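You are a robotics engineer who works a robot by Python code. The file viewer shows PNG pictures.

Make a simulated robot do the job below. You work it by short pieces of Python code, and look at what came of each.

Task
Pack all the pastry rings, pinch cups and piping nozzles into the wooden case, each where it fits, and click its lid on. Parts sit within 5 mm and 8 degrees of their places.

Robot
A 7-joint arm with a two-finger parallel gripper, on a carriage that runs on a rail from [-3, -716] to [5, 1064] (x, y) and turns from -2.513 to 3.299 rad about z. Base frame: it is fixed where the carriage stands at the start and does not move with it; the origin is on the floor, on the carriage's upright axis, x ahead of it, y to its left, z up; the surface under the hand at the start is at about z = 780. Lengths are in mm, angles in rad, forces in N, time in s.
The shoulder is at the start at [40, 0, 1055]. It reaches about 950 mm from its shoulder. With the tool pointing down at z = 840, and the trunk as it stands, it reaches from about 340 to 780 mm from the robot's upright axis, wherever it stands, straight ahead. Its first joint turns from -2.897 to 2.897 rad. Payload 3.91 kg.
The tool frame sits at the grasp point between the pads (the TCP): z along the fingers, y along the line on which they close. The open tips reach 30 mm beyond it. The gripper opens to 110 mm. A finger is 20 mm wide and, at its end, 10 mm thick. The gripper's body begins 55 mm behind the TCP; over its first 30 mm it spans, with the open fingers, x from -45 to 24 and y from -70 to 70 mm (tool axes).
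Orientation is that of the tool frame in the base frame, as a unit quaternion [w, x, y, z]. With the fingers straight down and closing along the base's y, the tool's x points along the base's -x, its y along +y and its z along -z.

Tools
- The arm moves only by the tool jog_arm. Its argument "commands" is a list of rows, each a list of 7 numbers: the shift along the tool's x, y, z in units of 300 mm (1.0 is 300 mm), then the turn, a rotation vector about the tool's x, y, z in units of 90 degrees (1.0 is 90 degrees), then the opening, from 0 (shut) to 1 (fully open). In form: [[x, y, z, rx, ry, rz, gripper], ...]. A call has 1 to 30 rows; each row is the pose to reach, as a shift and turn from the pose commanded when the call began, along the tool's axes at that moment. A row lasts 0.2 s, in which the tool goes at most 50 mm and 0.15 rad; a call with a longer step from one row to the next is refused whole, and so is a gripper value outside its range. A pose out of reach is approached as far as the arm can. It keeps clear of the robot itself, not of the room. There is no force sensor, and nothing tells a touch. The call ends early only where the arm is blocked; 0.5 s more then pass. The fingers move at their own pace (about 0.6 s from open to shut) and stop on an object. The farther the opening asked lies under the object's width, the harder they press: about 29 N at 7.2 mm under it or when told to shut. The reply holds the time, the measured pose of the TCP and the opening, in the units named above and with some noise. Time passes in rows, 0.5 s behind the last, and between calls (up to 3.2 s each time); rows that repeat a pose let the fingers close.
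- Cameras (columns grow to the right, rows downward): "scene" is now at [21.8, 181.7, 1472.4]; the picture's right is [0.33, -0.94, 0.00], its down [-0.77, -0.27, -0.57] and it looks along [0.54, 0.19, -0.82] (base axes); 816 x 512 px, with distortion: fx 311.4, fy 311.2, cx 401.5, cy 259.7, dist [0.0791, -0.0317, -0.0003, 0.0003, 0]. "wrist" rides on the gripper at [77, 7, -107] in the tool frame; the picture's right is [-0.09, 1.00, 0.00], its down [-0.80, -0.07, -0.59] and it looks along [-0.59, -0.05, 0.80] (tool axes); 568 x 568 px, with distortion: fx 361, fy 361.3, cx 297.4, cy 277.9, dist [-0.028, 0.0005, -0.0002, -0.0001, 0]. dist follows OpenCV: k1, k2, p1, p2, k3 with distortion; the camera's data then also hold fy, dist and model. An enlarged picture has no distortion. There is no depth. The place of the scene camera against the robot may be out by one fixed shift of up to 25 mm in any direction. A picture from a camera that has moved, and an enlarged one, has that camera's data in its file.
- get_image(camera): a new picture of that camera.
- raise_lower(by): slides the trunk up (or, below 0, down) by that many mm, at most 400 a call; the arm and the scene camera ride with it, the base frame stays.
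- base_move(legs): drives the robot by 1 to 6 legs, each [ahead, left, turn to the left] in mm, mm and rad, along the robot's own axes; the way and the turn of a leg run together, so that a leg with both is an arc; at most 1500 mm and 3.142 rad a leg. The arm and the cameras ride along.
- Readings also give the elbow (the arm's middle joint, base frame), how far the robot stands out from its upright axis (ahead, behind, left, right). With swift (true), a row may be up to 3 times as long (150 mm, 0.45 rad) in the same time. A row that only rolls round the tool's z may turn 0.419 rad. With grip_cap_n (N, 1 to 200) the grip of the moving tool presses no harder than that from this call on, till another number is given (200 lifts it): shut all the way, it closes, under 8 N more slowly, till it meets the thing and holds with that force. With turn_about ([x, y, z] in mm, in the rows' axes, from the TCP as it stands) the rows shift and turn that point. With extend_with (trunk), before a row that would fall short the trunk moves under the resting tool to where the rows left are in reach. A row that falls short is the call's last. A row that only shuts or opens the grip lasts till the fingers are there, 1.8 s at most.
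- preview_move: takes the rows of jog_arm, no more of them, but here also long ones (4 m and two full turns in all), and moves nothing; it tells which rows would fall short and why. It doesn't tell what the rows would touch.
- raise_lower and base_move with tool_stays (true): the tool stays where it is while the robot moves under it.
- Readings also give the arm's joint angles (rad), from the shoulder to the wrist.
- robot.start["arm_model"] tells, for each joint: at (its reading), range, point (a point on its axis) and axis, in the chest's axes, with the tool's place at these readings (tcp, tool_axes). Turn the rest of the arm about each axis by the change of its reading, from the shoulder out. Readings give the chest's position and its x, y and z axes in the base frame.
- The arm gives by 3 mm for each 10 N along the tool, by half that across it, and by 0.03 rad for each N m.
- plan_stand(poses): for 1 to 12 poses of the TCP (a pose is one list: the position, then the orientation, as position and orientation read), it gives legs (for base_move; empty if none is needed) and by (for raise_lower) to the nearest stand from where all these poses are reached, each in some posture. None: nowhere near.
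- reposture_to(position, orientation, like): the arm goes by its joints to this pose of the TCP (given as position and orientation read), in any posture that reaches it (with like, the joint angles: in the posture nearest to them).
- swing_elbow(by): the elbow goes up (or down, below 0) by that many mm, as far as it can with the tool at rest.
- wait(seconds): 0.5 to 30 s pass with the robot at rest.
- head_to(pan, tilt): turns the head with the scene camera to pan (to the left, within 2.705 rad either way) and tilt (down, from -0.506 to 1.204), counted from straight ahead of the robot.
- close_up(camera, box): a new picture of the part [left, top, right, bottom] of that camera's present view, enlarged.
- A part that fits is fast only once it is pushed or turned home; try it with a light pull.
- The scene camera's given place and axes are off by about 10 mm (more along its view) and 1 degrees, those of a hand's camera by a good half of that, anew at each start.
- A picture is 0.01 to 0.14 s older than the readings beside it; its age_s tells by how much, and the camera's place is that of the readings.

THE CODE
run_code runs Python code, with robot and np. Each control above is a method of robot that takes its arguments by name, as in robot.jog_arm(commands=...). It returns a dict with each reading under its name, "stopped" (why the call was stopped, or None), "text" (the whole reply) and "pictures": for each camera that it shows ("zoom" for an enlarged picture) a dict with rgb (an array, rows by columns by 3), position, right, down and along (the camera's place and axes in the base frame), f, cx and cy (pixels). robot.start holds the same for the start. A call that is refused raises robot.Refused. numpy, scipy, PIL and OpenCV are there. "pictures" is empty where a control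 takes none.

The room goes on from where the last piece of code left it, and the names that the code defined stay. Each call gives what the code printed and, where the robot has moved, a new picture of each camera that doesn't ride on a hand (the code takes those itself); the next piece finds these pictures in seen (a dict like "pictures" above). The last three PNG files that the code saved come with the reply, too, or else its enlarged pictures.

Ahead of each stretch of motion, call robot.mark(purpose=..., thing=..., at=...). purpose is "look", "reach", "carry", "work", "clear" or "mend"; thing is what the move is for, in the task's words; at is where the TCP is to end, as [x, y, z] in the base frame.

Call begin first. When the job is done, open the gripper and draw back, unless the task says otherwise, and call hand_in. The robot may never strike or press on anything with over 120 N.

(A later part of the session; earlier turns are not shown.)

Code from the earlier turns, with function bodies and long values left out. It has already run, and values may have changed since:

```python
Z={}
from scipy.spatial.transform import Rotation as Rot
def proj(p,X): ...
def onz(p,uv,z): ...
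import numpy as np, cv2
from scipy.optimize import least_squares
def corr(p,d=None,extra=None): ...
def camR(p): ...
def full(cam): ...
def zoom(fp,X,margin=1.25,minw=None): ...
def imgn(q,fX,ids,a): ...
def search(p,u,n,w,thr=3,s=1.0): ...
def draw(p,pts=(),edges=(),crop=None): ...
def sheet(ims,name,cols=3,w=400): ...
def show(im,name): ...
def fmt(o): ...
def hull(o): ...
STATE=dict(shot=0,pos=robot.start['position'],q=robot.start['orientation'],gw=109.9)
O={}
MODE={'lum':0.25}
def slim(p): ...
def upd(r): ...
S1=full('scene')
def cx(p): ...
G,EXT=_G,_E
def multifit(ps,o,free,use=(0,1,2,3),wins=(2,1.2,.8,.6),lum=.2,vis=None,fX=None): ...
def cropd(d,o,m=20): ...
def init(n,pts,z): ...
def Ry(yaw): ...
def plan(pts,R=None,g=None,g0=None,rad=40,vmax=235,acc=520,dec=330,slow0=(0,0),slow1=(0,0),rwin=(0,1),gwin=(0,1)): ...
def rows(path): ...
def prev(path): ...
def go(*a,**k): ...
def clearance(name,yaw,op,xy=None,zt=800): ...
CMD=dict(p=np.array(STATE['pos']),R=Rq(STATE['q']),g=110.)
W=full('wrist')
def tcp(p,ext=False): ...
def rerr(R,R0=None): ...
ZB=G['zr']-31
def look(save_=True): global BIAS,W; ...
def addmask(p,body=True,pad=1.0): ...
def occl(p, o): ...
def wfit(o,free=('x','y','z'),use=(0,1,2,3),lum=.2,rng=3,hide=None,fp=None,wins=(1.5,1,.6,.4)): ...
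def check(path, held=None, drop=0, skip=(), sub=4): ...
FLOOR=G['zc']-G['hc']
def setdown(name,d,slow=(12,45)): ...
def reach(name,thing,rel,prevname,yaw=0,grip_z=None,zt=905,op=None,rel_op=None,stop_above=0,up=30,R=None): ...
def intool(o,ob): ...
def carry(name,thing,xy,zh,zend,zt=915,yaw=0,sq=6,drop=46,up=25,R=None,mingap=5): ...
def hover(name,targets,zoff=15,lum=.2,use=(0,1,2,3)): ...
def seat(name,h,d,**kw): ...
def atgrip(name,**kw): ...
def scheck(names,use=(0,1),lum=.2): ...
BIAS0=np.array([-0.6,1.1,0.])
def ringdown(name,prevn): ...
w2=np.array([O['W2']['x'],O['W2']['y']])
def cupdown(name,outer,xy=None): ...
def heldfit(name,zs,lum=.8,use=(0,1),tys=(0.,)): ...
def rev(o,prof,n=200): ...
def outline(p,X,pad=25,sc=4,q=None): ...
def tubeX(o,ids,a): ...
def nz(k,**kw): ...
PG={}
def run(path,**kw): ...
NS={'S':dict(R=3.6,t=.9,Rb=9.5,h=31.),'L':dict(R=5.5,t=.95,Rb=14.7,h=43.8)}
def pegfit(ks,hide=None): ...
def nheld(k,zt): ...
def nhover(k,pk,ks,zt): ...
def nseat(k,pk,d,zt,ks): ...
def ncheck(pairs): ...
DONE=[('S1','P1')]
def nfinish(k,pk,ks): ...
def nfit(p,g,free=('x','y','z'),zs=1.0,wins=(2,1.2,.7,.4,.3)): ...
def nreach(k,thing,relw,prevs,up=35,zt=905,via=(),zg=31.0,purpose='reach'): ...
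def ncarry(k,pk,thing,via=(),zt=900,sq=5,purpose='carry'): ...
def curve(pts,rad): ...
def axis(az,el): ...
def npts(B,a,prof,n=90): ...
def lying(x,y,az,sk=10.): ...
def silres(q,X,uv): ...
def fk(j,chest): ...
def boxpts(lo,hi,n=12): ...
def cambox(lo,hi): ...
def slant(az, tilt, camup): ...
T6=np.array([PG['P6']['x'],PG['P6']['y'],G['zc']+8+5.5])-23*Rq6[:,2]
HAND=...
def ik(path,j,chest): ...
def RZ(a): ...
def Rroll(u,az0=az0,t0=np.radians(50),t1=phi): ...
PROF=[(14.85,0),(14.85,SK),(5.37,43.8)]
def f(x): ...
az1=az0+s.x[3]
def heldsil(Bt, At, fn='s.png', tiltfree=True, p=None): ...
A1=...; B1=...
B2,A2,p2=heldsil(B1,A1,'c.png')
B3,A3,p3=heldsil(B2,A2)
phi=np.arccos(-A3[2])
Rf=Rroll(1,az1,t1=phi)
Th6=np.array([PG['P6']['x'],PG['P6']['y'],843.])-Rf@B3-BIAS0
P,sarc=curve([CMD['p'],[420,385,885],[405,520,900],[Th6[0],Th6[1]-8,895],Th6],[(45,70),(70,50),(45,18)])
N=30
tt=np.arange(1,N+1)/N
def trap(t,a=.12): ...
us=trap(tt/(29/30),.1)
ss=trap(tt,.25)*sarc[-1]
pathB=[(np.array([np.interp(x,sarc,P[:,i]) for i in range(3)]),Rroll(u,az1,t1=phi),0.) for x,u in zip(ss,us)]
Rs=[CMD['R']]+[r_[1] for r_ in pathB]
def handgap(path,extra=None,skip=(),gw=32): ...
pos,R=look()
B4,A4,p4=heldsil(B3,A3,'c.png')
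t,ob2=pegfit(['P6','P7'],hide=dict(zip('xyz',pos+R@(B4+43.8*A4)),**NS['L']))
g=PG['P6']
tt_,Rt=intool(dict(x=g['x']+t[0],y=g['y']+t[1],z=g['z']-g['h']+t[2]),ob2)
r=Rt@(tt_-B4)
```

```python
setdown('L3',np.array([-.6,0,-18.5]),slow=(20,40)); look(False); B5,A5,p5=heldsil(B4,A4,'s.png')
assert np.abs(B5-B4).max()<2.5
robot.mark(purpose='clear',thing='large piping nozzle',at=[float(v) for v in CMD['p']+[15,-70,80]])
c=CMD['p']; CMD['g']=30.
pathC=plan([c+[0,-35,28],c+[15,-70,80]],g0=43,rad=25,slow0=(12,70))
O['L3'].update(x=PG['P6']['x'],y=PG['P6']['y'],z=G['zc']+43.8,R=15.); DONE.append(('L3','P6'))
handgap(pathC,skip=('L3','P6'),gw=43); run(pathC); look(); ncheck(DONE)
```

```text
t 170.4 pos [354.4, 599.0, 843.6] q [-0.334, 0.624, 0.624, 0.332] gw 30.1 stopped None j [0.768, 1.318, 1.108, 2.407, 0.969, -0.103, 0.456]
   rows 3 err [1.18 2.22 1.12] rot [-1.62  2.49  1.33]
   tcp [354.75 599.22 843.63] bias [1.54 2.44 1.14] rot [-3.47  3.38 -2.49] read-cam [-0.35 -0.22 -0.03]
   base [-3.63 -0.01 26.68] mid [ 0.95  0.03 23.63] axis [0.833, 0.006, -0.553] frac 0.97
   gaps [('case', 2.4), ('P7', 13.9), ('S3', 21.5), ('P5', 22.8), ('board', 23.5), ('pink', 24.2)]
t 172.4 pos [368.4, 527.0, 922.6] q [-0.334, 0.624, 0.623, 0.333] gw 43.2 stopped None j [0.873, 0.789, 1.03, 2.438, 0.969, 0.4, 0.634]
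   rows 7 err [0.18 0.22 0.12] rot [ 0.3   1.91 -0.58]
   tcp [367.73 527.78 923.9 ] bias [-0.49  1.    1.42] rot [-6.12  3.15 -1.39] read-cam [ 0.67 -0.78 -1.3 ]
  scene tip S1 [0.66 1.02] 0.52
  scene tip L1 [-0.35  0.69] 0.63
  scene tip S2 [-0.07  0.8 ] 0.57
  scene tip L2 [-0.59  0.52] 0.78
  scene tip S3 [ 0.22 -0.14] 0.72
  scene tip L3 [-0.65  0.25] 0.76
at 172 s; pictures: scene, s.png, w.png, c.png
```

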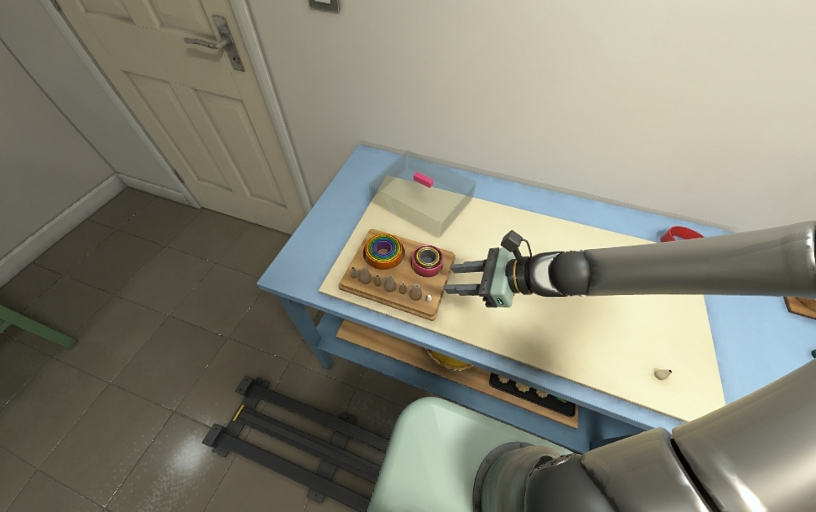

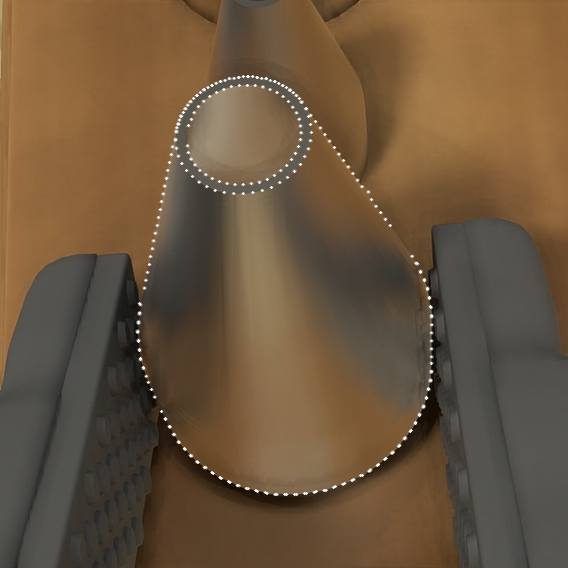

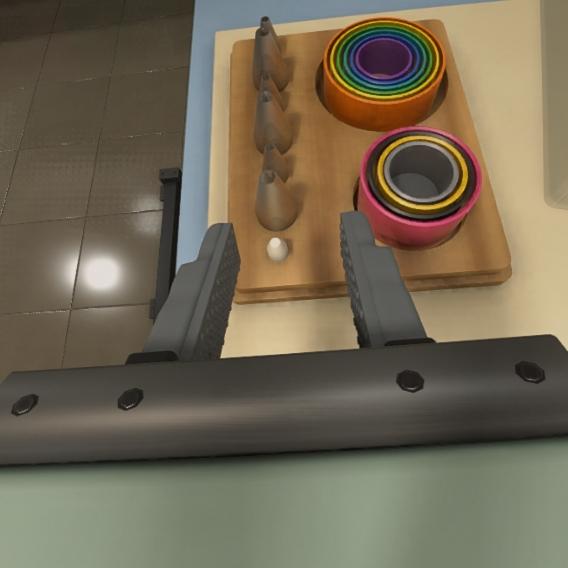

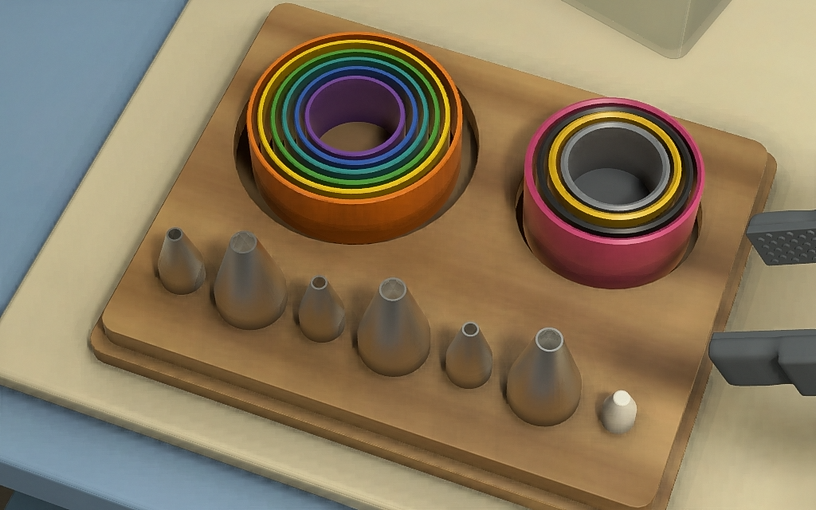

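```python
o=O['S4']; tg=np.array([o['x'],o['y'],ZB+32.])-BIAS0; c=CMD['p']
pathD=plan([[425,360,915],[tg[0],tg[1],900],tg],R=Ry(-90),g=34,rad=[(150,140),(60,38)],rwin=(5,-70),gwin=(5,-90),slow1=(15,60))
J=ik(pathD,STATE['r']['joint angles'],np.array(STATE['r']['chest position'])); print(J[::2]); t=prev(pathD); print(t); g=handgap(pathD,skip=('S4',),gw=34)
if 'every row' in t and J[-1,5]>0 and np.abs(np.diff(J,axis=0)).max()<.45:
    robot.mark(purpose='reach',thing='small piping nozzle',at=[o['x'],o['y'],ZB+32])
    run(pathD); pos,R=look(); g=dict(x=o['x'],y=o['y'],z=ZB+31+pos[2]-CMD['p'][2],all=True,**NS['S'])
    m,ob=nfit(zoom(W,hull(g),1.3),g,zs=2); ht=intool(m,ob)[0]; print(ht,ob['rms'],ob['nb']); show(ob['im'],'s.png')
```

```text
[[ 0.88  0.78  1.    2.43  0.94  0.43  0.64]
 [ 0.88  0.62  0.83  2.36  0.76  0.6   0.76]
 [ 0.84  0.5   0.64  2.28  0.52  0.68  0.88]
 [ 0.79  0.42  0.46  2.23  0.28  0.68  0.98]
 [ 0.76  0.39  0.29  2.22  0.04  0.62  1.04]
 [ 0.78  0.43  0.16  2.18 -0.13  0.54  1.04]
 [ 0.78  0.55  0.13  2.17 -0.16  0.43  1.04]
 [ 0.77  0.59  0.11  2.17 -0.17  0.39  1.05]]
every row is in reach
   gaps [('board', 2.0), ('L3', 76.1), ('P7', 76.4), ('pink', 77.7), ('black', 80.9), ('ycup', 85.0)]
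t 175.9 pos [364.1, 90.0, 826.2] q [-0.002, 0.706, 0.708, -0.001] gw 34.3 stopped None j [0.754, 0.59, 0.096, 2.166, -0.143, 0.394, 1.026]
   rows 15 err [-0.6   1.2   0.19] rot [1.41 4.24 2.83]
   tcp [365.08  91.27 825.98] bias [ 0.38  2.47 -0.03] rot [-0.16  3.25  2.3 ] read-cam [-0.98 -1.27  0.22]
[0.46 0.09 0.55] 0.2462061565014059 26
at 176 s; pictures: scene, w.png, s.png
```

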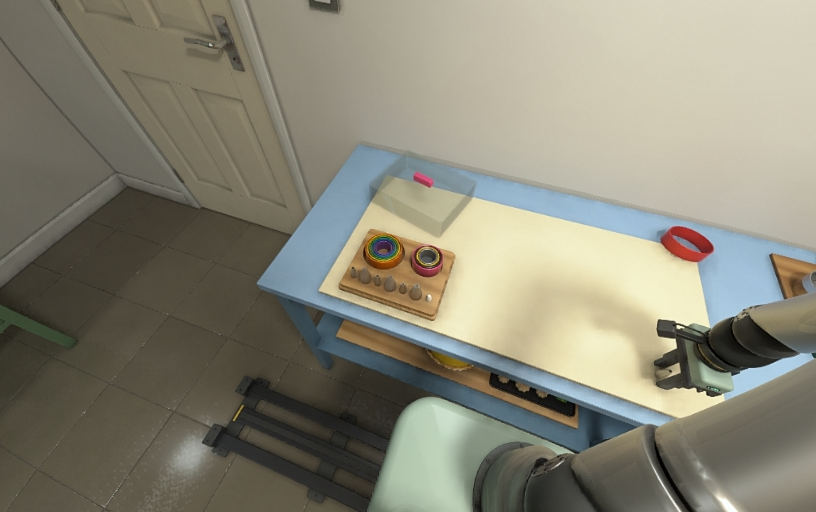

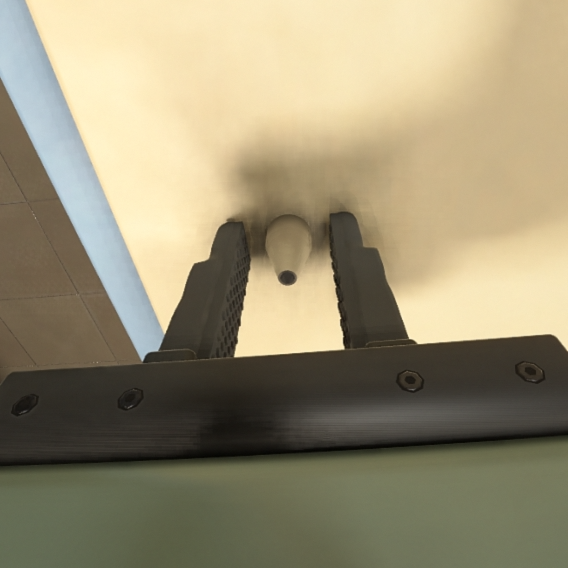

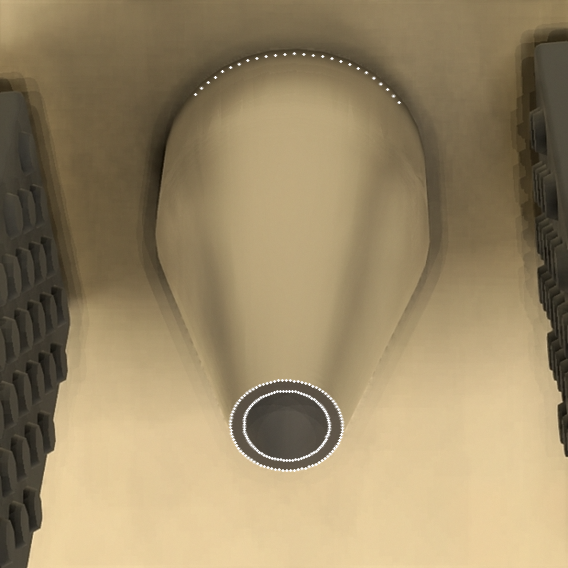

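```python
g=PG['P7']; xy=np.array([g['x'],g['y']])-BIAS0[:2]
robot.mark(purpose='carry',thing='small piping nozzle',at=[g['x'],g['y'],G['zc']+32])
run([(CMD['p'],CMD['R'],0.)],grip_cap_n=7); assert 17<STATE['gw']<22
c=CMD['p']; zt=892; zh=874
path=plan([[c[0],c[1],zt],[410,340,zt],[xy[0],xy[1],zt],[xy[0],xy[1],zh]],rad=[(46,50),150,(45,16)],slow0=(8,70),acc=420)
assert check(path,'S4',32.5)>5
run(path); look(); h,ob,bt=nheld('S4',.5); show(ob['im'],'s.png')
```

```text
t 177.4 pos [364.1, 90.0, 826.0] q [-0.002, 0.706, 0.708, -0.001] gw 18.7 stopped None j [0.754, 0.59, 0.096, 2.166, -0.143, 0.394, 1.026]
   rows 1 err [-0.6   1.2  -0.01] rot [1.41 4.24 2.83]
   gaps [('L3', 8.6), ('P7', 9.0), ('P6', 13.0)]
t 181.0 pos [353.9, 586.4, 873.2] q [-0.001, 0.706, 0.708, -0.002] gw 18.7 stopped None j [-0.471, 0.449, 0.209, 2.231, -0.19, 0.482, 2.396]
   rows 16 err [ 0.26  1.75 -0.8 ] rot [-1.41  4.24  2.83]
   tcp [352.62 587.33 873.89] bias [-1.02  2.68 -0.11] rot [-1.47  4.25  1.67] read-cam [ 1.28 -0.93 -0.69]
   held tip [ 1.26 -0.08 -1.03] base [ 1.31  0.26 29.96] ty -7 R 3.38 rms 0.35 base pts 26
at 181 s; pictures: scene, w.png, s.png
```

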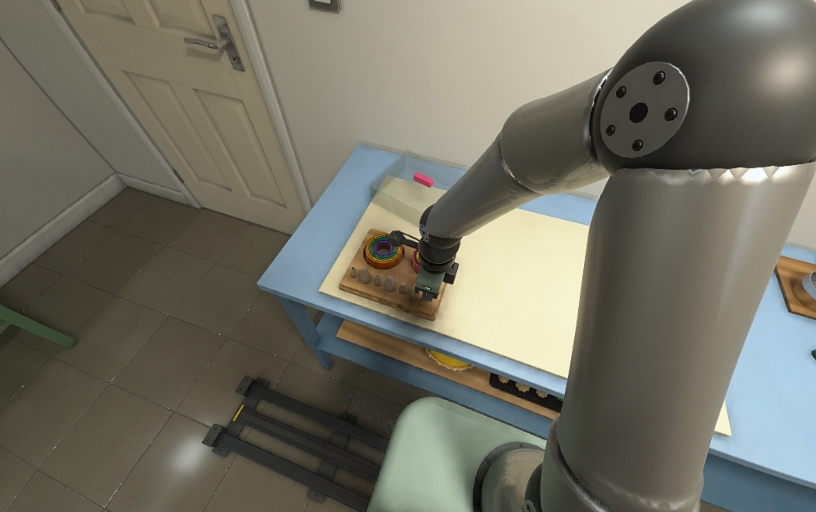

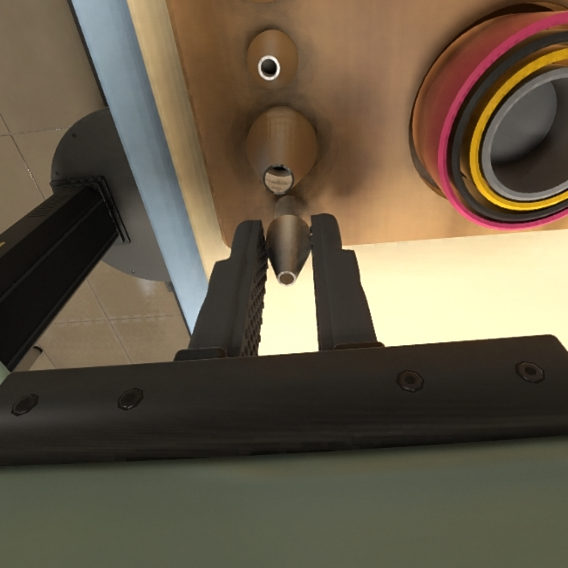

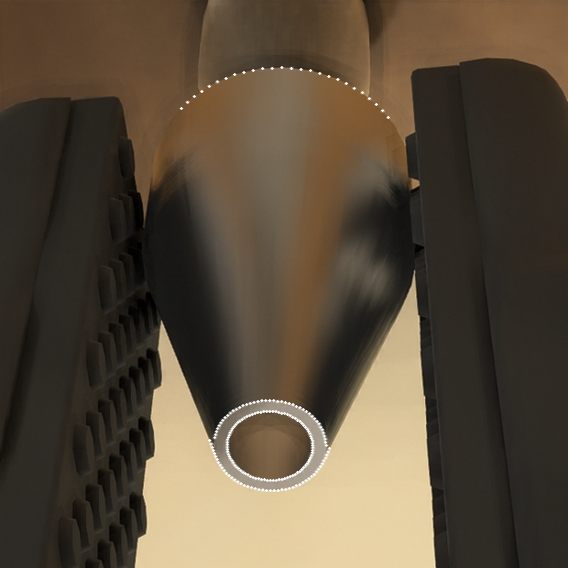

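```python
ims=[]
for k,xy_,z_ in(('pink',w2+[.5,.3],845.),('gcup',w2+[.2,.15],848.)):
    t,ob2=wfit(dict(O[k],x=xy_[0]-1,y=xy_[1]+1.5,z=z_),rng=2.5,use=(0,1),lum=.8); tt_,Rt=intool(t,ob2)
    print(k,fmt(t),round(ob2['frac'],2),Rt@(tt_-bt)+[g['x']-xy_[0],g['y']-xy_[1],G['zc']-z_]); ims.append(ob2['im'])
t,ob2=pegfit(['P7'],hide=h); tt_,Rt=intool(dict(x=g['x']+t[0],y=g['y']+t[1],z=g['z']-g['h']+t[2]),ob2); print(Rt@(tt_-bt),tt_[2]-30); ims.append(ob2['im'])
sheet(ims,'s.png',cols=3,w=450)
print(robot.plan_stand(poses=[[758,-2,835]+Rot.from_matrix(Ry(-24)).as_quat()[[3,0,1,2]].tolist(),[758,-2,900]+Rot.from_matrix(Ry(-24)).as_quat()[[3,0,1,2]].tolist()])['text'])
```

```text
pink x=449.02 y=620.75 z=844.61 R=37.96 h=41.40 t=2.99 b=3.00 all=1.00 0.55 [ -0.09  -1.6  -29.18]
gcup x=448.51 y=620.78 z=848.09 R=22.97 h=32.07 t=3.02 b=3.00 all=1.00 0.61 [ -0.29  -1.42 -28.7 ]
   pegs shift [-0.54  2.29  1.2 ] rms 0.37 n 28
[ -0.26  -0.55 -27.57] 27.536973142666348
legs: None
by: None
at 181 s; pictures: scene, s.png
```

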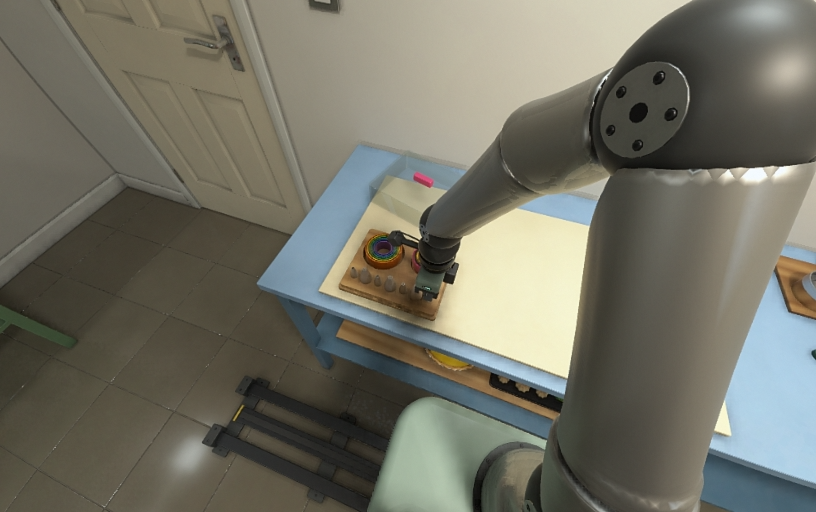

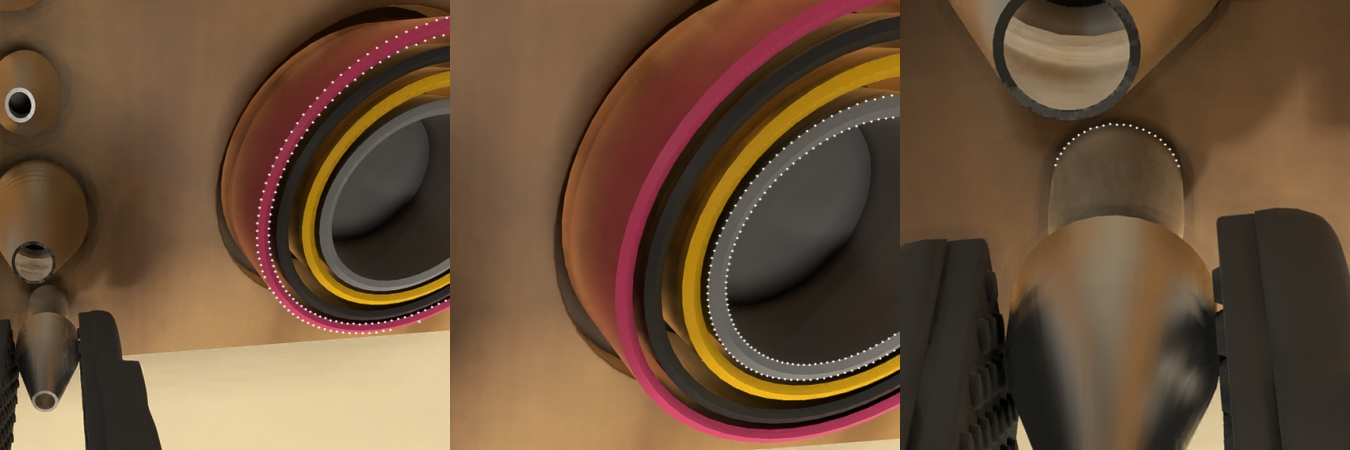

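```python
b=nseat('S4','P7',[-.2,-.7,-27.2],.5,[]); DONE.append(('S4','P7'))
def qof(R): return Rot.from_matrix(R).as_quat()[[3,0,1,2]].tolist()
for P_ in([758,-2,835],[740,-2,835],[720,-2,835],[700,-2,835],[684,707,890]):
    print(P_,robot.plan_stand(poses=[P_+qof(Ry(-24))])['text'].replace('\n',' '))
print(fmt(O['red']))
```

```text
t 182.2 pos [353.0, 585.2, 847.4] q [-0.002, 0.706, 0.708, -0.001] gw 18.6 stopped None j [-0.496, 0.513, 0.178, 2.236, -0.209, 0.41, 2.412]
   rows 4 err [-0.44  1.25  0.6 ] rot [1.41 4.24 2.83]
   tcp [353.77 586.82 848.23] bias [0.33 2.87 1.43] rot [-0.63  4.58  1.5 ] read-cam [-0.77 -1.62 -0.83]
   held tip [ 1.19  0.02 -0.82] base [ 1.21  0.32 30.18] ty -5 R 3.38 rms 0.33 base pts 11
[758, -2, 835] legs: None by: None
[740, -2, 835] legs: [[-1.4, -303.9, 0.0]] by: 0.0
[720, -2, 835] legs: [[-1.1, -228.9, 0.0]] by: 0.0
[700, -2, 835] legs: [[-1.1, -228.9, 0.0]] by: 0.0
[684, 707, 890] legs: [[1.0, 296.1, 0.0]] by: 0.0
x=759.77 y=-2.32 z=819.61 R=51.82 h=31.06 t=2.06 tx=76.82 ty=170.52
at 182 s; pictures: scene, w.png, s.png
```

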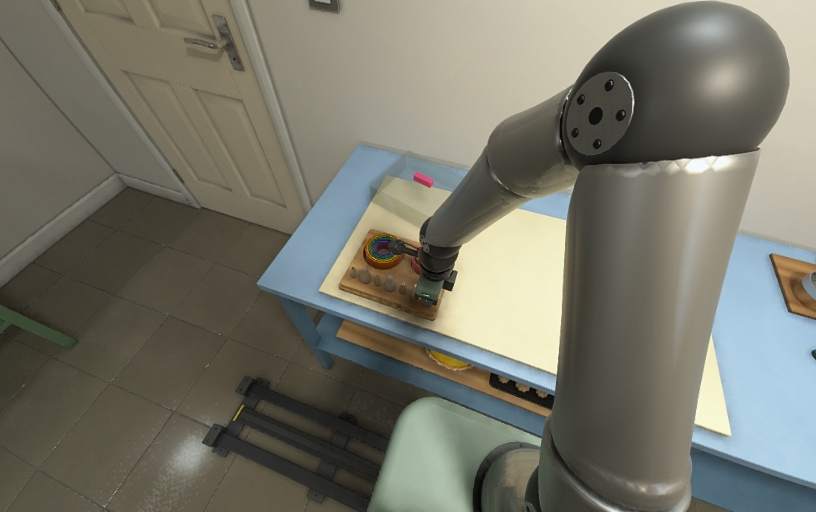

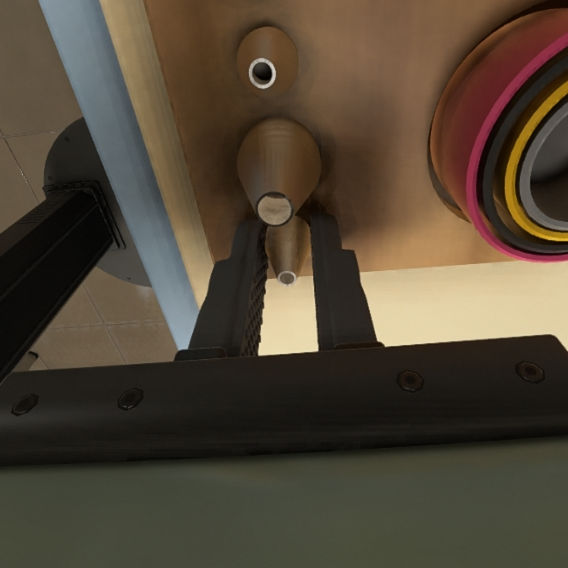

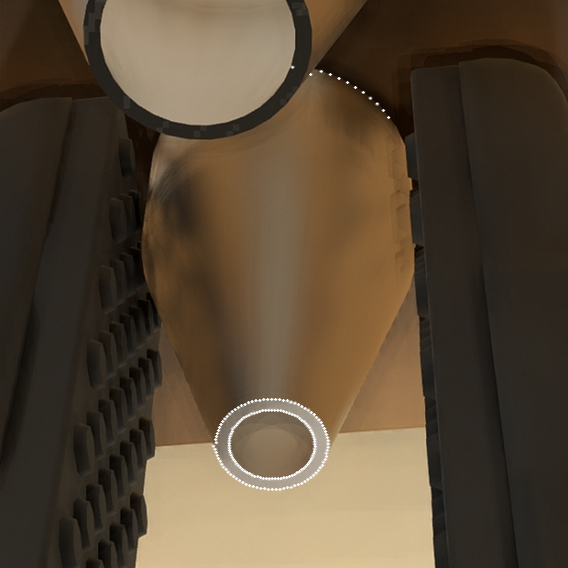

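```python
print('table far edge',onz(corr(S1),[(500,176),(700,226)],782))
o=O['red']; robot.mark(purpose='reach',thing='red pastry ring',at=[o['x'],o['y'],o['z']+17])
c=CMD['p']; CMD['g']=19.
path=plan([[c[0],c[1],898],[757,326,890]],R=Ry(-24),g0=31,g=110,rad=[(17,60)],rwin=(70,-10),gwin=(120,-20),slow0=(10,90))
assert check(path,skip=('S4','P7'))>4
run(path,grip_cap_n=200); ncheck(DONE); Scase=zoom(full('scene'),np.array([[315,550,794],[530,550,815],[315,815,794],[530,815,815]]),1.05)
Slid=zoom(full('scene'),np.array([[555,615,794],[625,855,857],[820,800,857],[756,560,857]]),1.05)
r0=STATE['r']
r1=upd(robot.base_move(legs=[[0,-328,0]])); print(r1['text'])
```

```text
table far edge [[888.65 500.92 782.  ]
 [865.15 -63.03 782.  ]]
   gaps [('L3', 11.1), ('P6', 11.8), ('pink', 28.2)]
t 186.1 pos [755.4, 328.6, 889.7] q [-0.001, 0.207, 0.978, 0.001] gw 109.7 stopped None j [0.18, 1.182, 0.44, 0.75, -0.422, 1.276, 0.545]
   rows 16 err [-1.6  2.6 -0.3] rot [2.37 1.54 1.72]
  scene tip S1 [0.57 1.11] 0.54
  scene tip L1 [-0.4   0.79] 0.58
  scene tip S2 [-0.2   0.89] 0.69
  scene tip L2 [-0.69  0.53] 0.81
  scene tip S3 [ 0.08 -0.13] 0.71
  scene tip L3 [-0.94 -0.12] 0.71
  scene tip S4 [-0.45 -0.11] 0.68
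t 188.4 pos [753.9, 1.4, 888.9] q [-0.001, 0.207, 0.978, 0.001] gw 109.7 stopped None j [0.18, 1.18, 0.44, 0.75, -0.422, 1.274, 0.546]
time_s: 188.4
position: [753.9, 1.4, 888.9]
orientation: [-0.001, 0.207, 0.978, 0.001]
grip_width: 109.7
joint angles: [0.18, 1.18, 0.44, 0.75, -0.422, 1.274, 0.546]
elbow: [400.1, -25.4, 1166.4]
trunk travel left (down, up): [-500.0, 90.0]
robot x, y, heading: [-0.7, 21.5, -0.006]
stands out: [802.0, 209.0, 1254.0, 947.0]
chest position: [-0.2, 20.3, 1055.8]
chest axes: [[1.0, -0.0008, 0.0], [0.0008, 1.0, 0.0], [0.0, 0.0, 1.0]]
head pan, tilt: [0.34, 0.965]
at 188 s; pictures: scene, c.png
```

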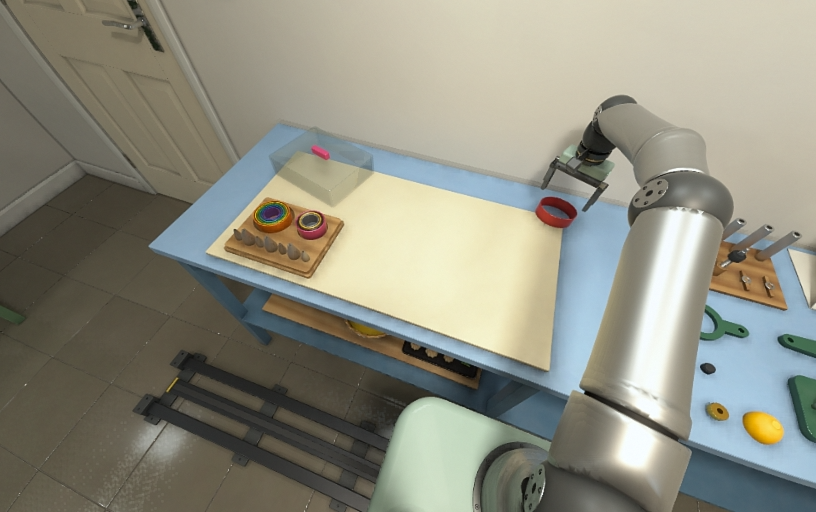

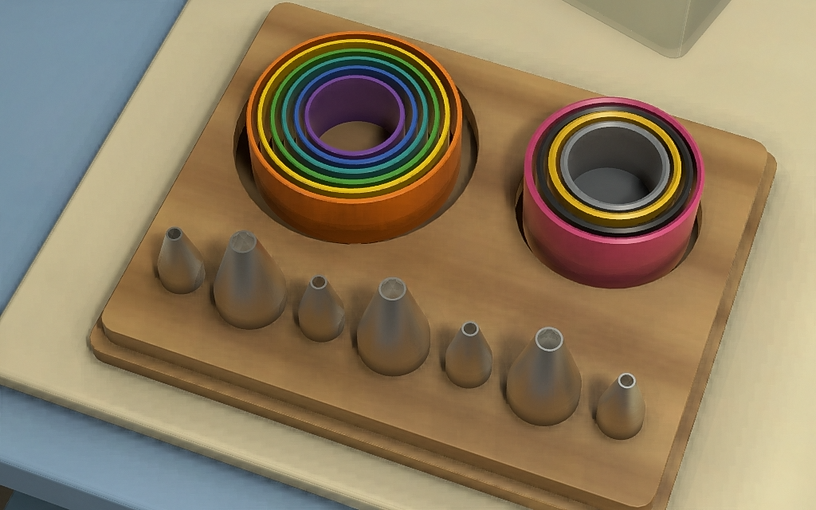

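```python
CMD['p']=CMD['p']+[-1.3,-327.2,0]
pos,R=look()
o,ob=wfit(O['red'],free=('x','y','z','tx','ty'),rng=6); ht,Rt=intool(o,ob); print(fmt(o),ob['rms'],ob['frac'],ht,Rt@ht)
ax=Rot.from_rotvec([o['tx']/1000,o['ty']/1000,0]).apply([0,0,1]); print(ax,np.degrees(np.arctan2(ax[1],ax[0])),np.degrees(np.arccos(ax[2])),ax@Rt); show(ob['im'],'s.png')
show(robot.close_up(camera='scene',box=[616,215,816,460])['pictures']['zoom']['rgb'],'c.png')
```

```text
tcp [753.98   1.98 890.08] bias [-1.72  3.18  0.08] rot [ 2.54 -0.37  0.14] read-cam [-0.08 -0.58 -1.18]
x=759.22 y=-1.59 z=819.95 R=51.82 h=31.06 t=2.06 tx=77.36 ty=167.67 0.30796846905386155 1.0 [-6.3  -1.3  70.12] [  5.25  -3.57 -70.13]
[ 0.17 -0.08  0.98] -24.767269039874254 10.57971524943847 [-0.18 -0.   -0.98]
at 188 s; pictures: w.png, s.png, c.png
```

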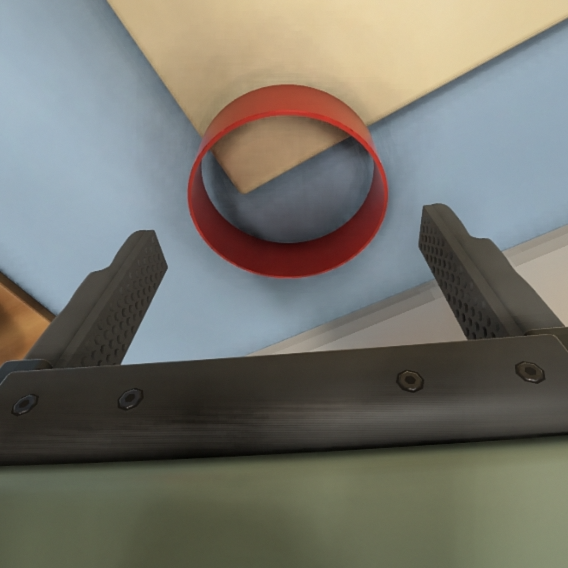

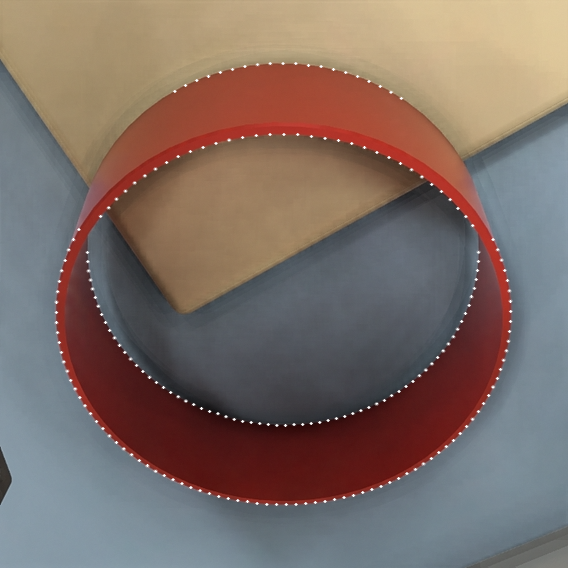

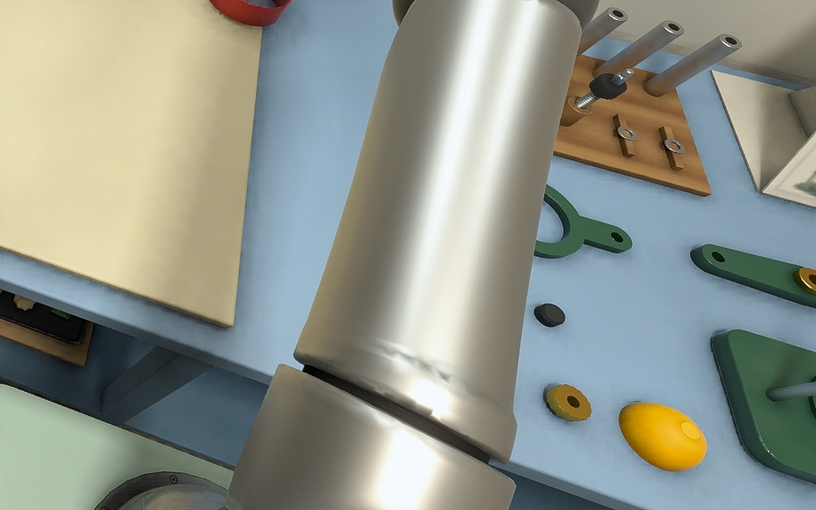

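```python
O['red']=o
d=Rt@(ht-[-1.3,0,16.5]); print(d); c=CMD['p']
go([c+[d[0],d[1],-28],c+d],rad=12,slow1=(22,60))
pos,R=look(); m,ob=wfit(O['red'],free=('x','y','z','tx','ty'),rng=3); print(intool(m,ob)[0],fmt(m),ob['frac']); show(ob['im'],'s.png')
```

```text
[  4.06  -3.08 -53.63]
t 189.9 pos [758.7, -2.4, 837.6] q [-0.001, 0.208, 0.978, 0.001] gw 109.7 stopped None j [0.171, 1.265, 0.419, 0.721, -0.426, 1.213, 0.538]
   rows 5 err [-1.06  1.88  1.23] rot [ 2.37  1.54 -0.23]
   tcp [756.98  -1.03 835.99] bias [-2.77  3.25 -0.38] rot [ 3.27 -0.92 -1.23] read-cam [ 1.72 -1.37  1.61]
[-1.42  0.38 17.04] x=758.45 y=-1.20 z=818.95 R=51.82 h=31.06 t=2.06 tx=78.63 ty=167.43 0.9077669902912622
at 190 s; pictures: scene, w.png, s.png
```

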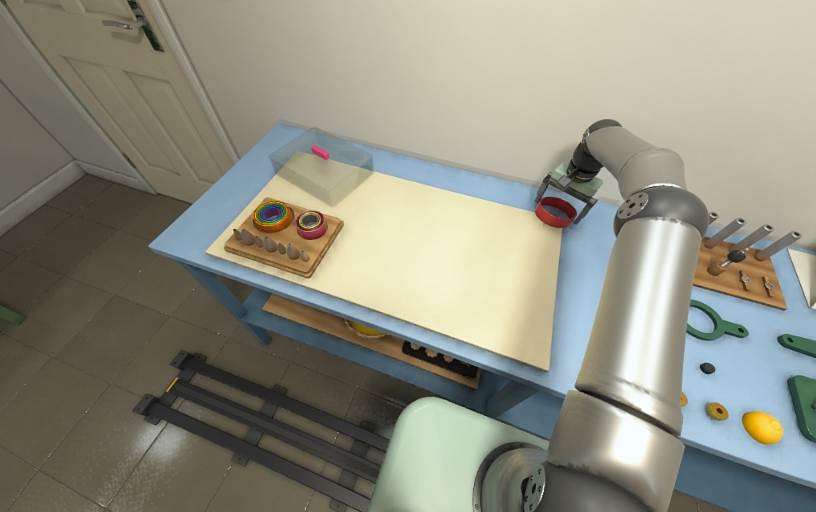

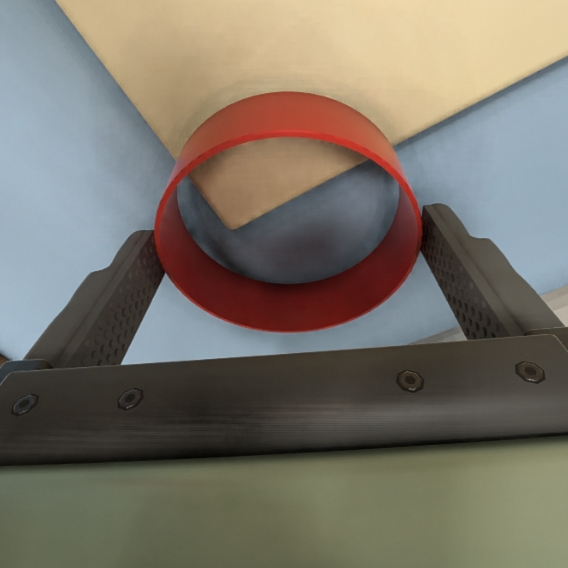

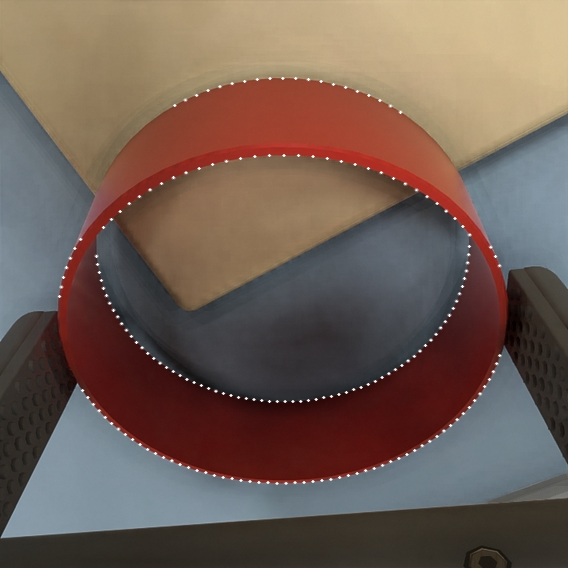

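```python
robot.mark(purpose='carry',thing='red pastry ring',at=[440,735,FLOOR+47.5])
run([(CMD['p'],CMD['R'],0.)],grip_cap_n=12); assert 100<STATE['gw']<106
c=CMD['p']; Rr=slant(0,np.radians(10.6),False)
go([[c[0]-3,c[1],908],[441.3,113,915]],R=Rr,rad=[(50,70)],rwin=(35,-5),slow0=(8,70))
def redheld():
    pos,R=look(); a=R@np.array([-.184,0,-.983]); X=pos+R@[-1.4,0,17]
    h,ob=wfit(dict(O['red'],x=X[0],y=X[1],z=X[2],tx=-a[1]*1000,ty=a[0]*1000),free=('x','y','z','tx','ty'),rng=3); ht,Rt=intool(h,ob); print('held',fmt(h),round(ob['frac'],2),ht); return h,ob,ht
h,ob,ht=redheld(); show(ob['im'],'s.png')
if abs(ht[2]-17)<2.5 and abs(h['ty'])<60:
    p0_=STATE['pos'].copy(); r1=upd(robot.base_move(legs=[[0,620,0]])); print(r1['robot x, y, heading'],r1['chest position']); CMD['p']=CMD['p']+(STATE['pos']-p0_)*[1,1,0]
    h,ob,ht=redheld(); show(ob['im'],'s.png')
```

```text
t 190.6 pos [758.8, -2.4, 837.4] q [0.0, 0.208, 0.978, 0.002] gw 103.2 stopped None j [0.171, 1.265, 0.419, 0.723, -0.424, 1.213, 0.538]
   rows 1 err [-0.96  1.88  1.03] rot [ 3.91 -0.83 -0.23]
t 193.4 pos [438.9, 113.7, 916.2] q [0.092, 0.0, 0.996, 0.002] gw 103.2 stopped None j [0.204, 0.356, 0.515, 2.279, -0.555, 0.424, 0.763]
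   rows 12 err [-2.4  0.7  1.2] rot [3.98 0.79 0.37]
   tcp [438.32 113.69 915.5 ] bias [-2.98  0.69  0.5 ] rot [ 4.29 -3.03 -0.63] read-cam [0.58 0.01 0.7 ]
held x=442.46 y=113.74 z=899.25 R=51.82 h=31.06 t=2.06 tx=1.60 ty=-5.12 0.89 [-1.03 -0.01 16.73]
t 197.0 pos [442.0, 731.1, 916.8] q [0.091, 0.002, 0.996, 0.002] gw 103.2 stopped None j [0.208, 0.354, 0.518, 2.278, -0.552, 0.426, 0.757]
[1.8, 636.6, -0.001] [2.7, 638.0, 1055.0]
   tcp [442.12 730.77 915.42] bias [-2.28  0.37  0.42] rot [ 4.45 -0.1  -5.18] read-cam [-0.12  0.33  1.38]
held x=446.21 y=730.79 z=899.25 R=51.82 h=31.06 t=2.06 tx=2.32 ty=-1.34 0.87 [-1.04 -0.03 16.64]
at 197 s; pictures: scene, w.png, s.png
```

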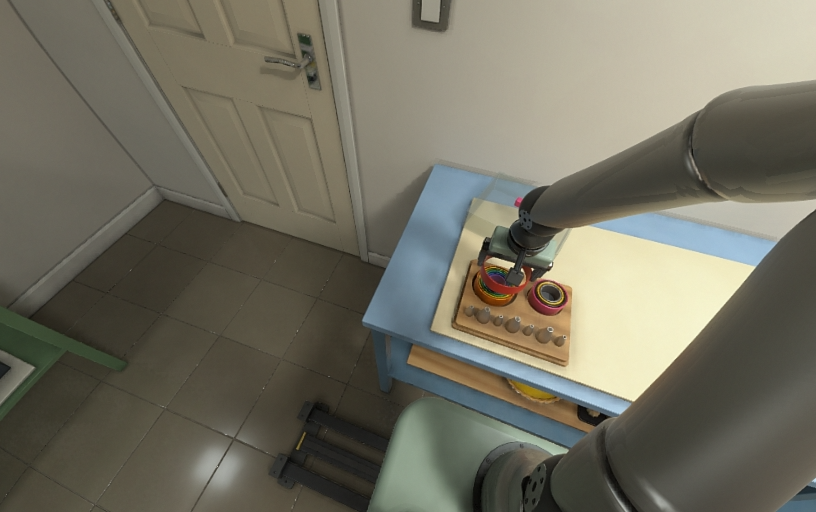

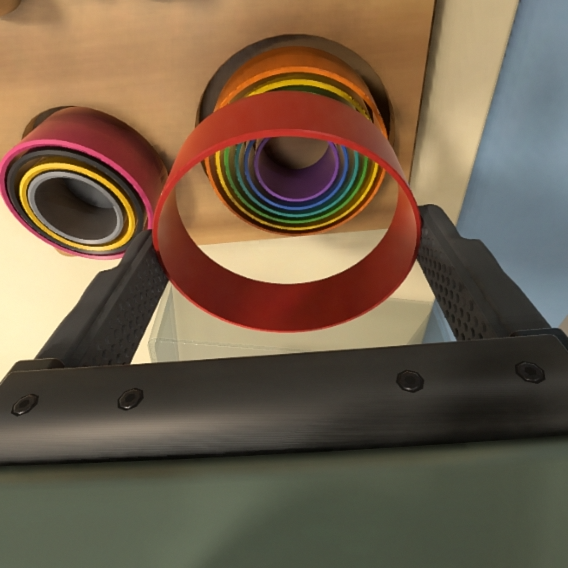

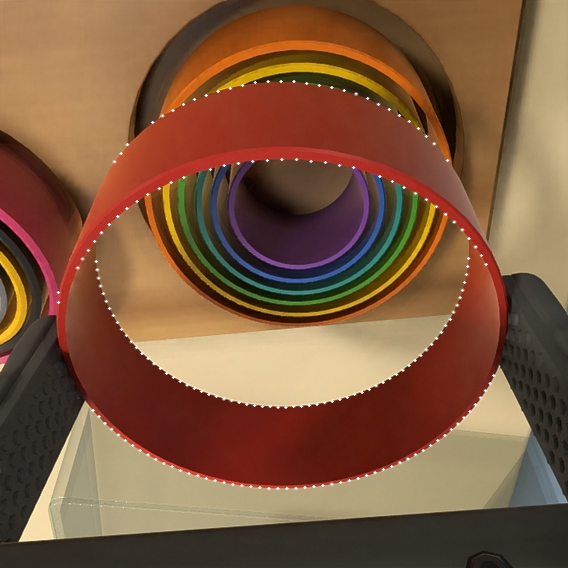

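```python
def nestrel(h,ht,ks=('W1','orange','green','purple')):
    ims=[]; out={}
    for k in ks:
        kw=dict(use=(1,3),lum=1.) if k=='W1' else dict(use=(0,1),lum=.5)
        t,ob2=wfit(dict(O[k],all=True),hide=h,rng=2,**kw); tt,Rt=intool(t,ob2); out[k]=Rt@(tt-ht); ims.append(ob2['im']); print(k,fmt(t),round(ob2['rms'],2),round(ob2['frac'],2),'rel',out[k])
    sheet(ims,'s.png',cols=len(ims),w=400); return out
rel=nestrel(h,ht)
```

```text
W1 x=443.61 y=736.09 z=815.55 R=54.49 h=11.45 t=0.00 all=1.00 0.68 0.5 rel [ -2.59   5.3  -83.71]
orange x=443.63 y=736.31 z=834.84 R=46.83 h=31.06 t=2.06 all=1.00 0.63 0.76 rel [ -2.57   5.52 -64.41]
green x=443.53 y=736.13 z=835.05 R=36.82 h=31.06 t=2.06 all=1.00 0.68 0.56 rel [ -2.68   5.34 -64.2 ]
purple x=443.40 y=736.26 z=835.16 R=21.90 h=31.06 t=2.06 all=1.00 0.62 0.59 rel [ -2.81   5.47 -64.1 ]
at 197 s; pictures: s.png
```

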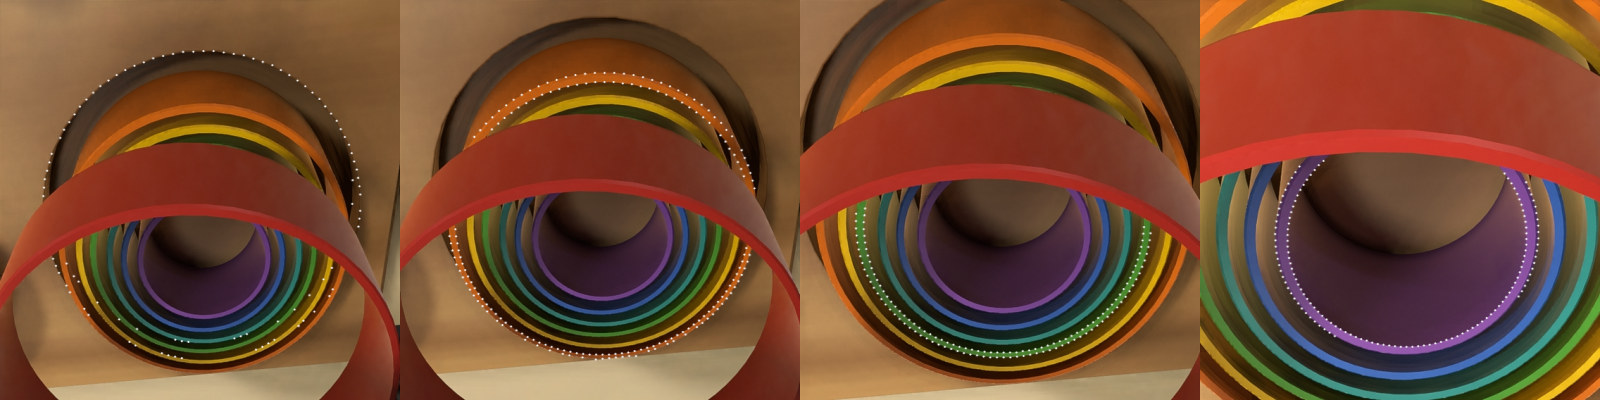

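```python
d=np.array([-2.6,5.35,-63.9]); c=CMD['p']
go([c+[d[0],d[1],-16],c+d],rad=9,slow1=(36,55))
h,ob,ht=redheld(); rel=nestrel(h,ht,('orange','purple'))
```

```text
t 198.7 pos [440.6, 736.8, 853.8] q [0.091, 0.002, 0.996, 0.002] gw 103.2 stopped None j [-0.021, 0.49, 0.279, 2.297, -0.756, 0.257, 0.981]
   rows 6 err [-1.2   1.05  2.7 ] rot [ 4.35  2.78 -3.61]
   tcp [439.93 736.15 852.33] bias [-1.87  0.4   1.23] rot [ 4.03 -2.31 -5.03] read-cam [0.67 0.65 1.47]
held x=444.16 y=736.06 z=836.10 R=51.82 h=31.06 t=2.06 tx=2.98 ty=-4.10 0.59 [-1.14 -0.13 16.74]
orange x=443.69 y=735.93 z=835.17 R=46.83 h=31.06 t=2.06 all=1.00 0.6 0.31 rel [-0.47 -0.13 -0.92]
purple x=443.37 y=735.94 z=835.45 R=21.90 h=31.06 t=2.06 all=1.00 0.69 0.54 rel [-0.79 -0.12 -0.65]
at 199 s; pictures: scene, w.png, s.png
```

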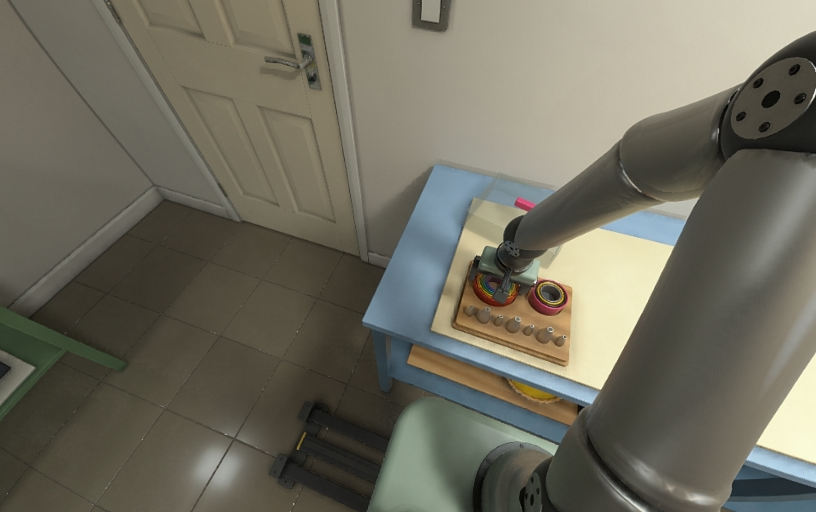

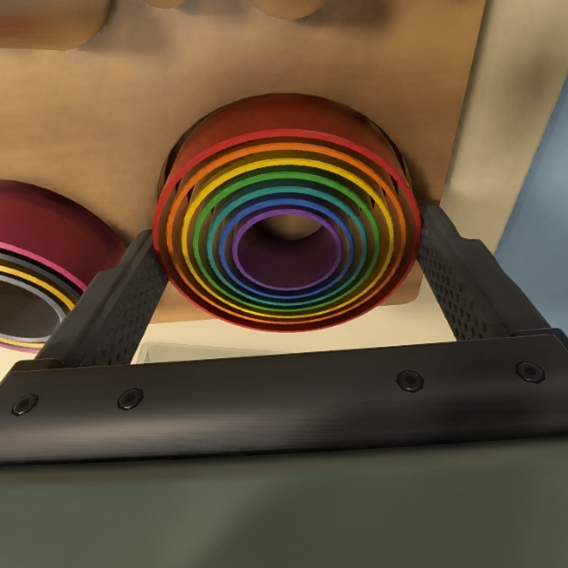

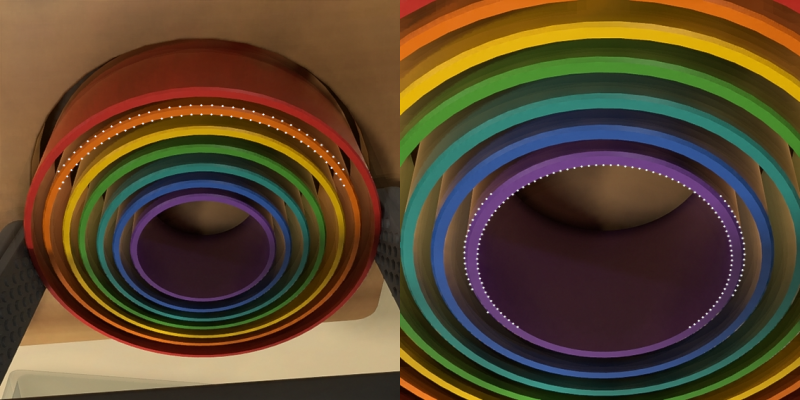

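```python
lib6=r'''
def boxR(o): return Rot.from_rotvec([o.get('tx',0)/1000,o.get('ty',0)/1000,0]).as_matrix()@RZ(o['yaw']/1000)
def edgeX(o,ids,a):
    # id = 4*level+side; side 0 near(-x) 1 left(+y) 2 far(+x) 3 right(-y); levels: (a key, b key, z key)
    lv=ids//4; sd=ids%4; L=o['lv']; A=np.array([o[l[0]] for l in L])[lv]; B=np.array([o[l[1]] for l in L])[lv]; Zz=np.array([o[l[2]] if l[2] else 0. for l in L])[lv]; c=o['cr']
    x=np.where(sd==0,-A,np.where(sd==2,A,a*(A-c))); y=np.where(sd==1,B,np.where(sd==3,-B,a*(B-c)))
    return np.c_[x,y,Zz]@boxR(o).T+[o['x'],o['y'],o['z']]
def evis(edges,n=40):
    return np.repeat(edges,n),np.tile(np.linspace(-1,1,n),len(edges))
def boxfit(views,o,free,wins=(2.5,1.5,1,.6),lum=.7,thr=.6,pri=None):
    o=dict(o); MODE['lum']=lum; qs=[cx(p) for p,_ in views]
    for w in wins:
        D=[]
        for (p,ed),q in zip(views,qs):
            ppm=q['f']/((np.array([o['x'],o['y'],o['z']])-q['position'])@camR(q)[:,2]); ids,a=evis(ed); u,n=imgn(q,lambda i,a:edgeX(o,i,a),ids,a); e,ok=search(p,u,n,max(w*ppm,1.5),thr=thr)
            D.append(dict(p=p,q=q,ids=ids[ok],a=a[ok],n=n[ok],e=e[ok],ppm=ppm,N=len(ok)))
        x0=np.array([o[k] for k in free],float)
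        def f(x):
            oo={**o,**dict(zip(free,x))}
            return np.concatenate([((proj(d['q'],edgeX(oo,d['ids'],d['a']))-d['e'])*d['n']).sum(1) for d in D if len(d['e'])]+[(x-x0)*.02])
        s=least_squares(f,x0,loss='cauchy',f_scale=max(.3*w*D[0]['ppm'],.5)); o.update(zip(free,s.x))
    for d in D:
        r=((proj(d['q'],edgeX(o,d['ids'],d['a']))-d['e'])*d['n']).sum(1); k=np.abs(r)<1.5
        d['per']={int(i):(int((k&(d['ids']==i)).sum()),round(float(np.median(r[d['ids']==i])/d['ppm']),2)) for i in np.unique(d['ids'])}
        for kk in('ids','a','n','e'): d[kk]=d[kk][k]
        d['im']=draw(d['p'],edges=[d['e']]); slim(d['p'])
    MODE['lum']=.2
    return o,D
'''
exec(lib6)
print(onz(cx(Z['case1']),[(254,14),(706,148),(596,486),(89,318)],G['zc']))
CASE=dict(x=421.,y=681.5,z=G['zc'],yaw=-3.,a=93.,b=120.,a2=98.,b2=125.,z2=-10.,z3=-21.,cr=12.,lv=[('a','b',None),('a2','b2','z2'),('a2','b2','z3')])
c4=onz(cx(Z['case1']),[(254,14),(706,148),(596,486),(89,318)],G['zc']); CASE.update(x=c4[:,0].mean(),y=c4[:,1].mean(),a=(c4[:2,0].mean()-c4[2:,0].mean())/2,b=(c4[[0,3],1].mean()-c4[1:3,1].mean())/2)
CASE,D=boxfit([(Z['a'],[0,1,2,3]),(Z['case1'],[0,1,2,3])],CASE,('x','y','yaw','a','b')); print(fmt(CASE),[d['per'] for d in D])
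CASE.update(a2=CASE['a']+4.5,b2=CASE['b']+4.5)
ims=[]
for p_ in(Z['a'],Z['case1']): ims.append(draw(p_,pts=[edgeX(CASE,*evis([0,1,2,3,4,7,8,11],14))]))
sheet(ims,'s.png',cols=2,w=816)
```

```text
[[509.13 800.39 815.13]
 [507.76 561.21 815.13]
 [317.8  561.09 815.13]
 [317.36 799.36 815.13]]
x=413.37 y=681.42 z=815.13 yaw=-5.23 a=94.90 b=120.00 a2=98.00 b2=125.00 z2=-10.00 z3=-21.00 cr=12.00 [{0: (40, -0.05), 1: (40, 0.08), 2: (40, -0.02), 3: (40, 0.04)}, {0: (40, 0.04), 1: (40, -0.11), 2: (40, 0.01), 3: (40, -0.07)}]
at 199 s; pictures: s.png
```

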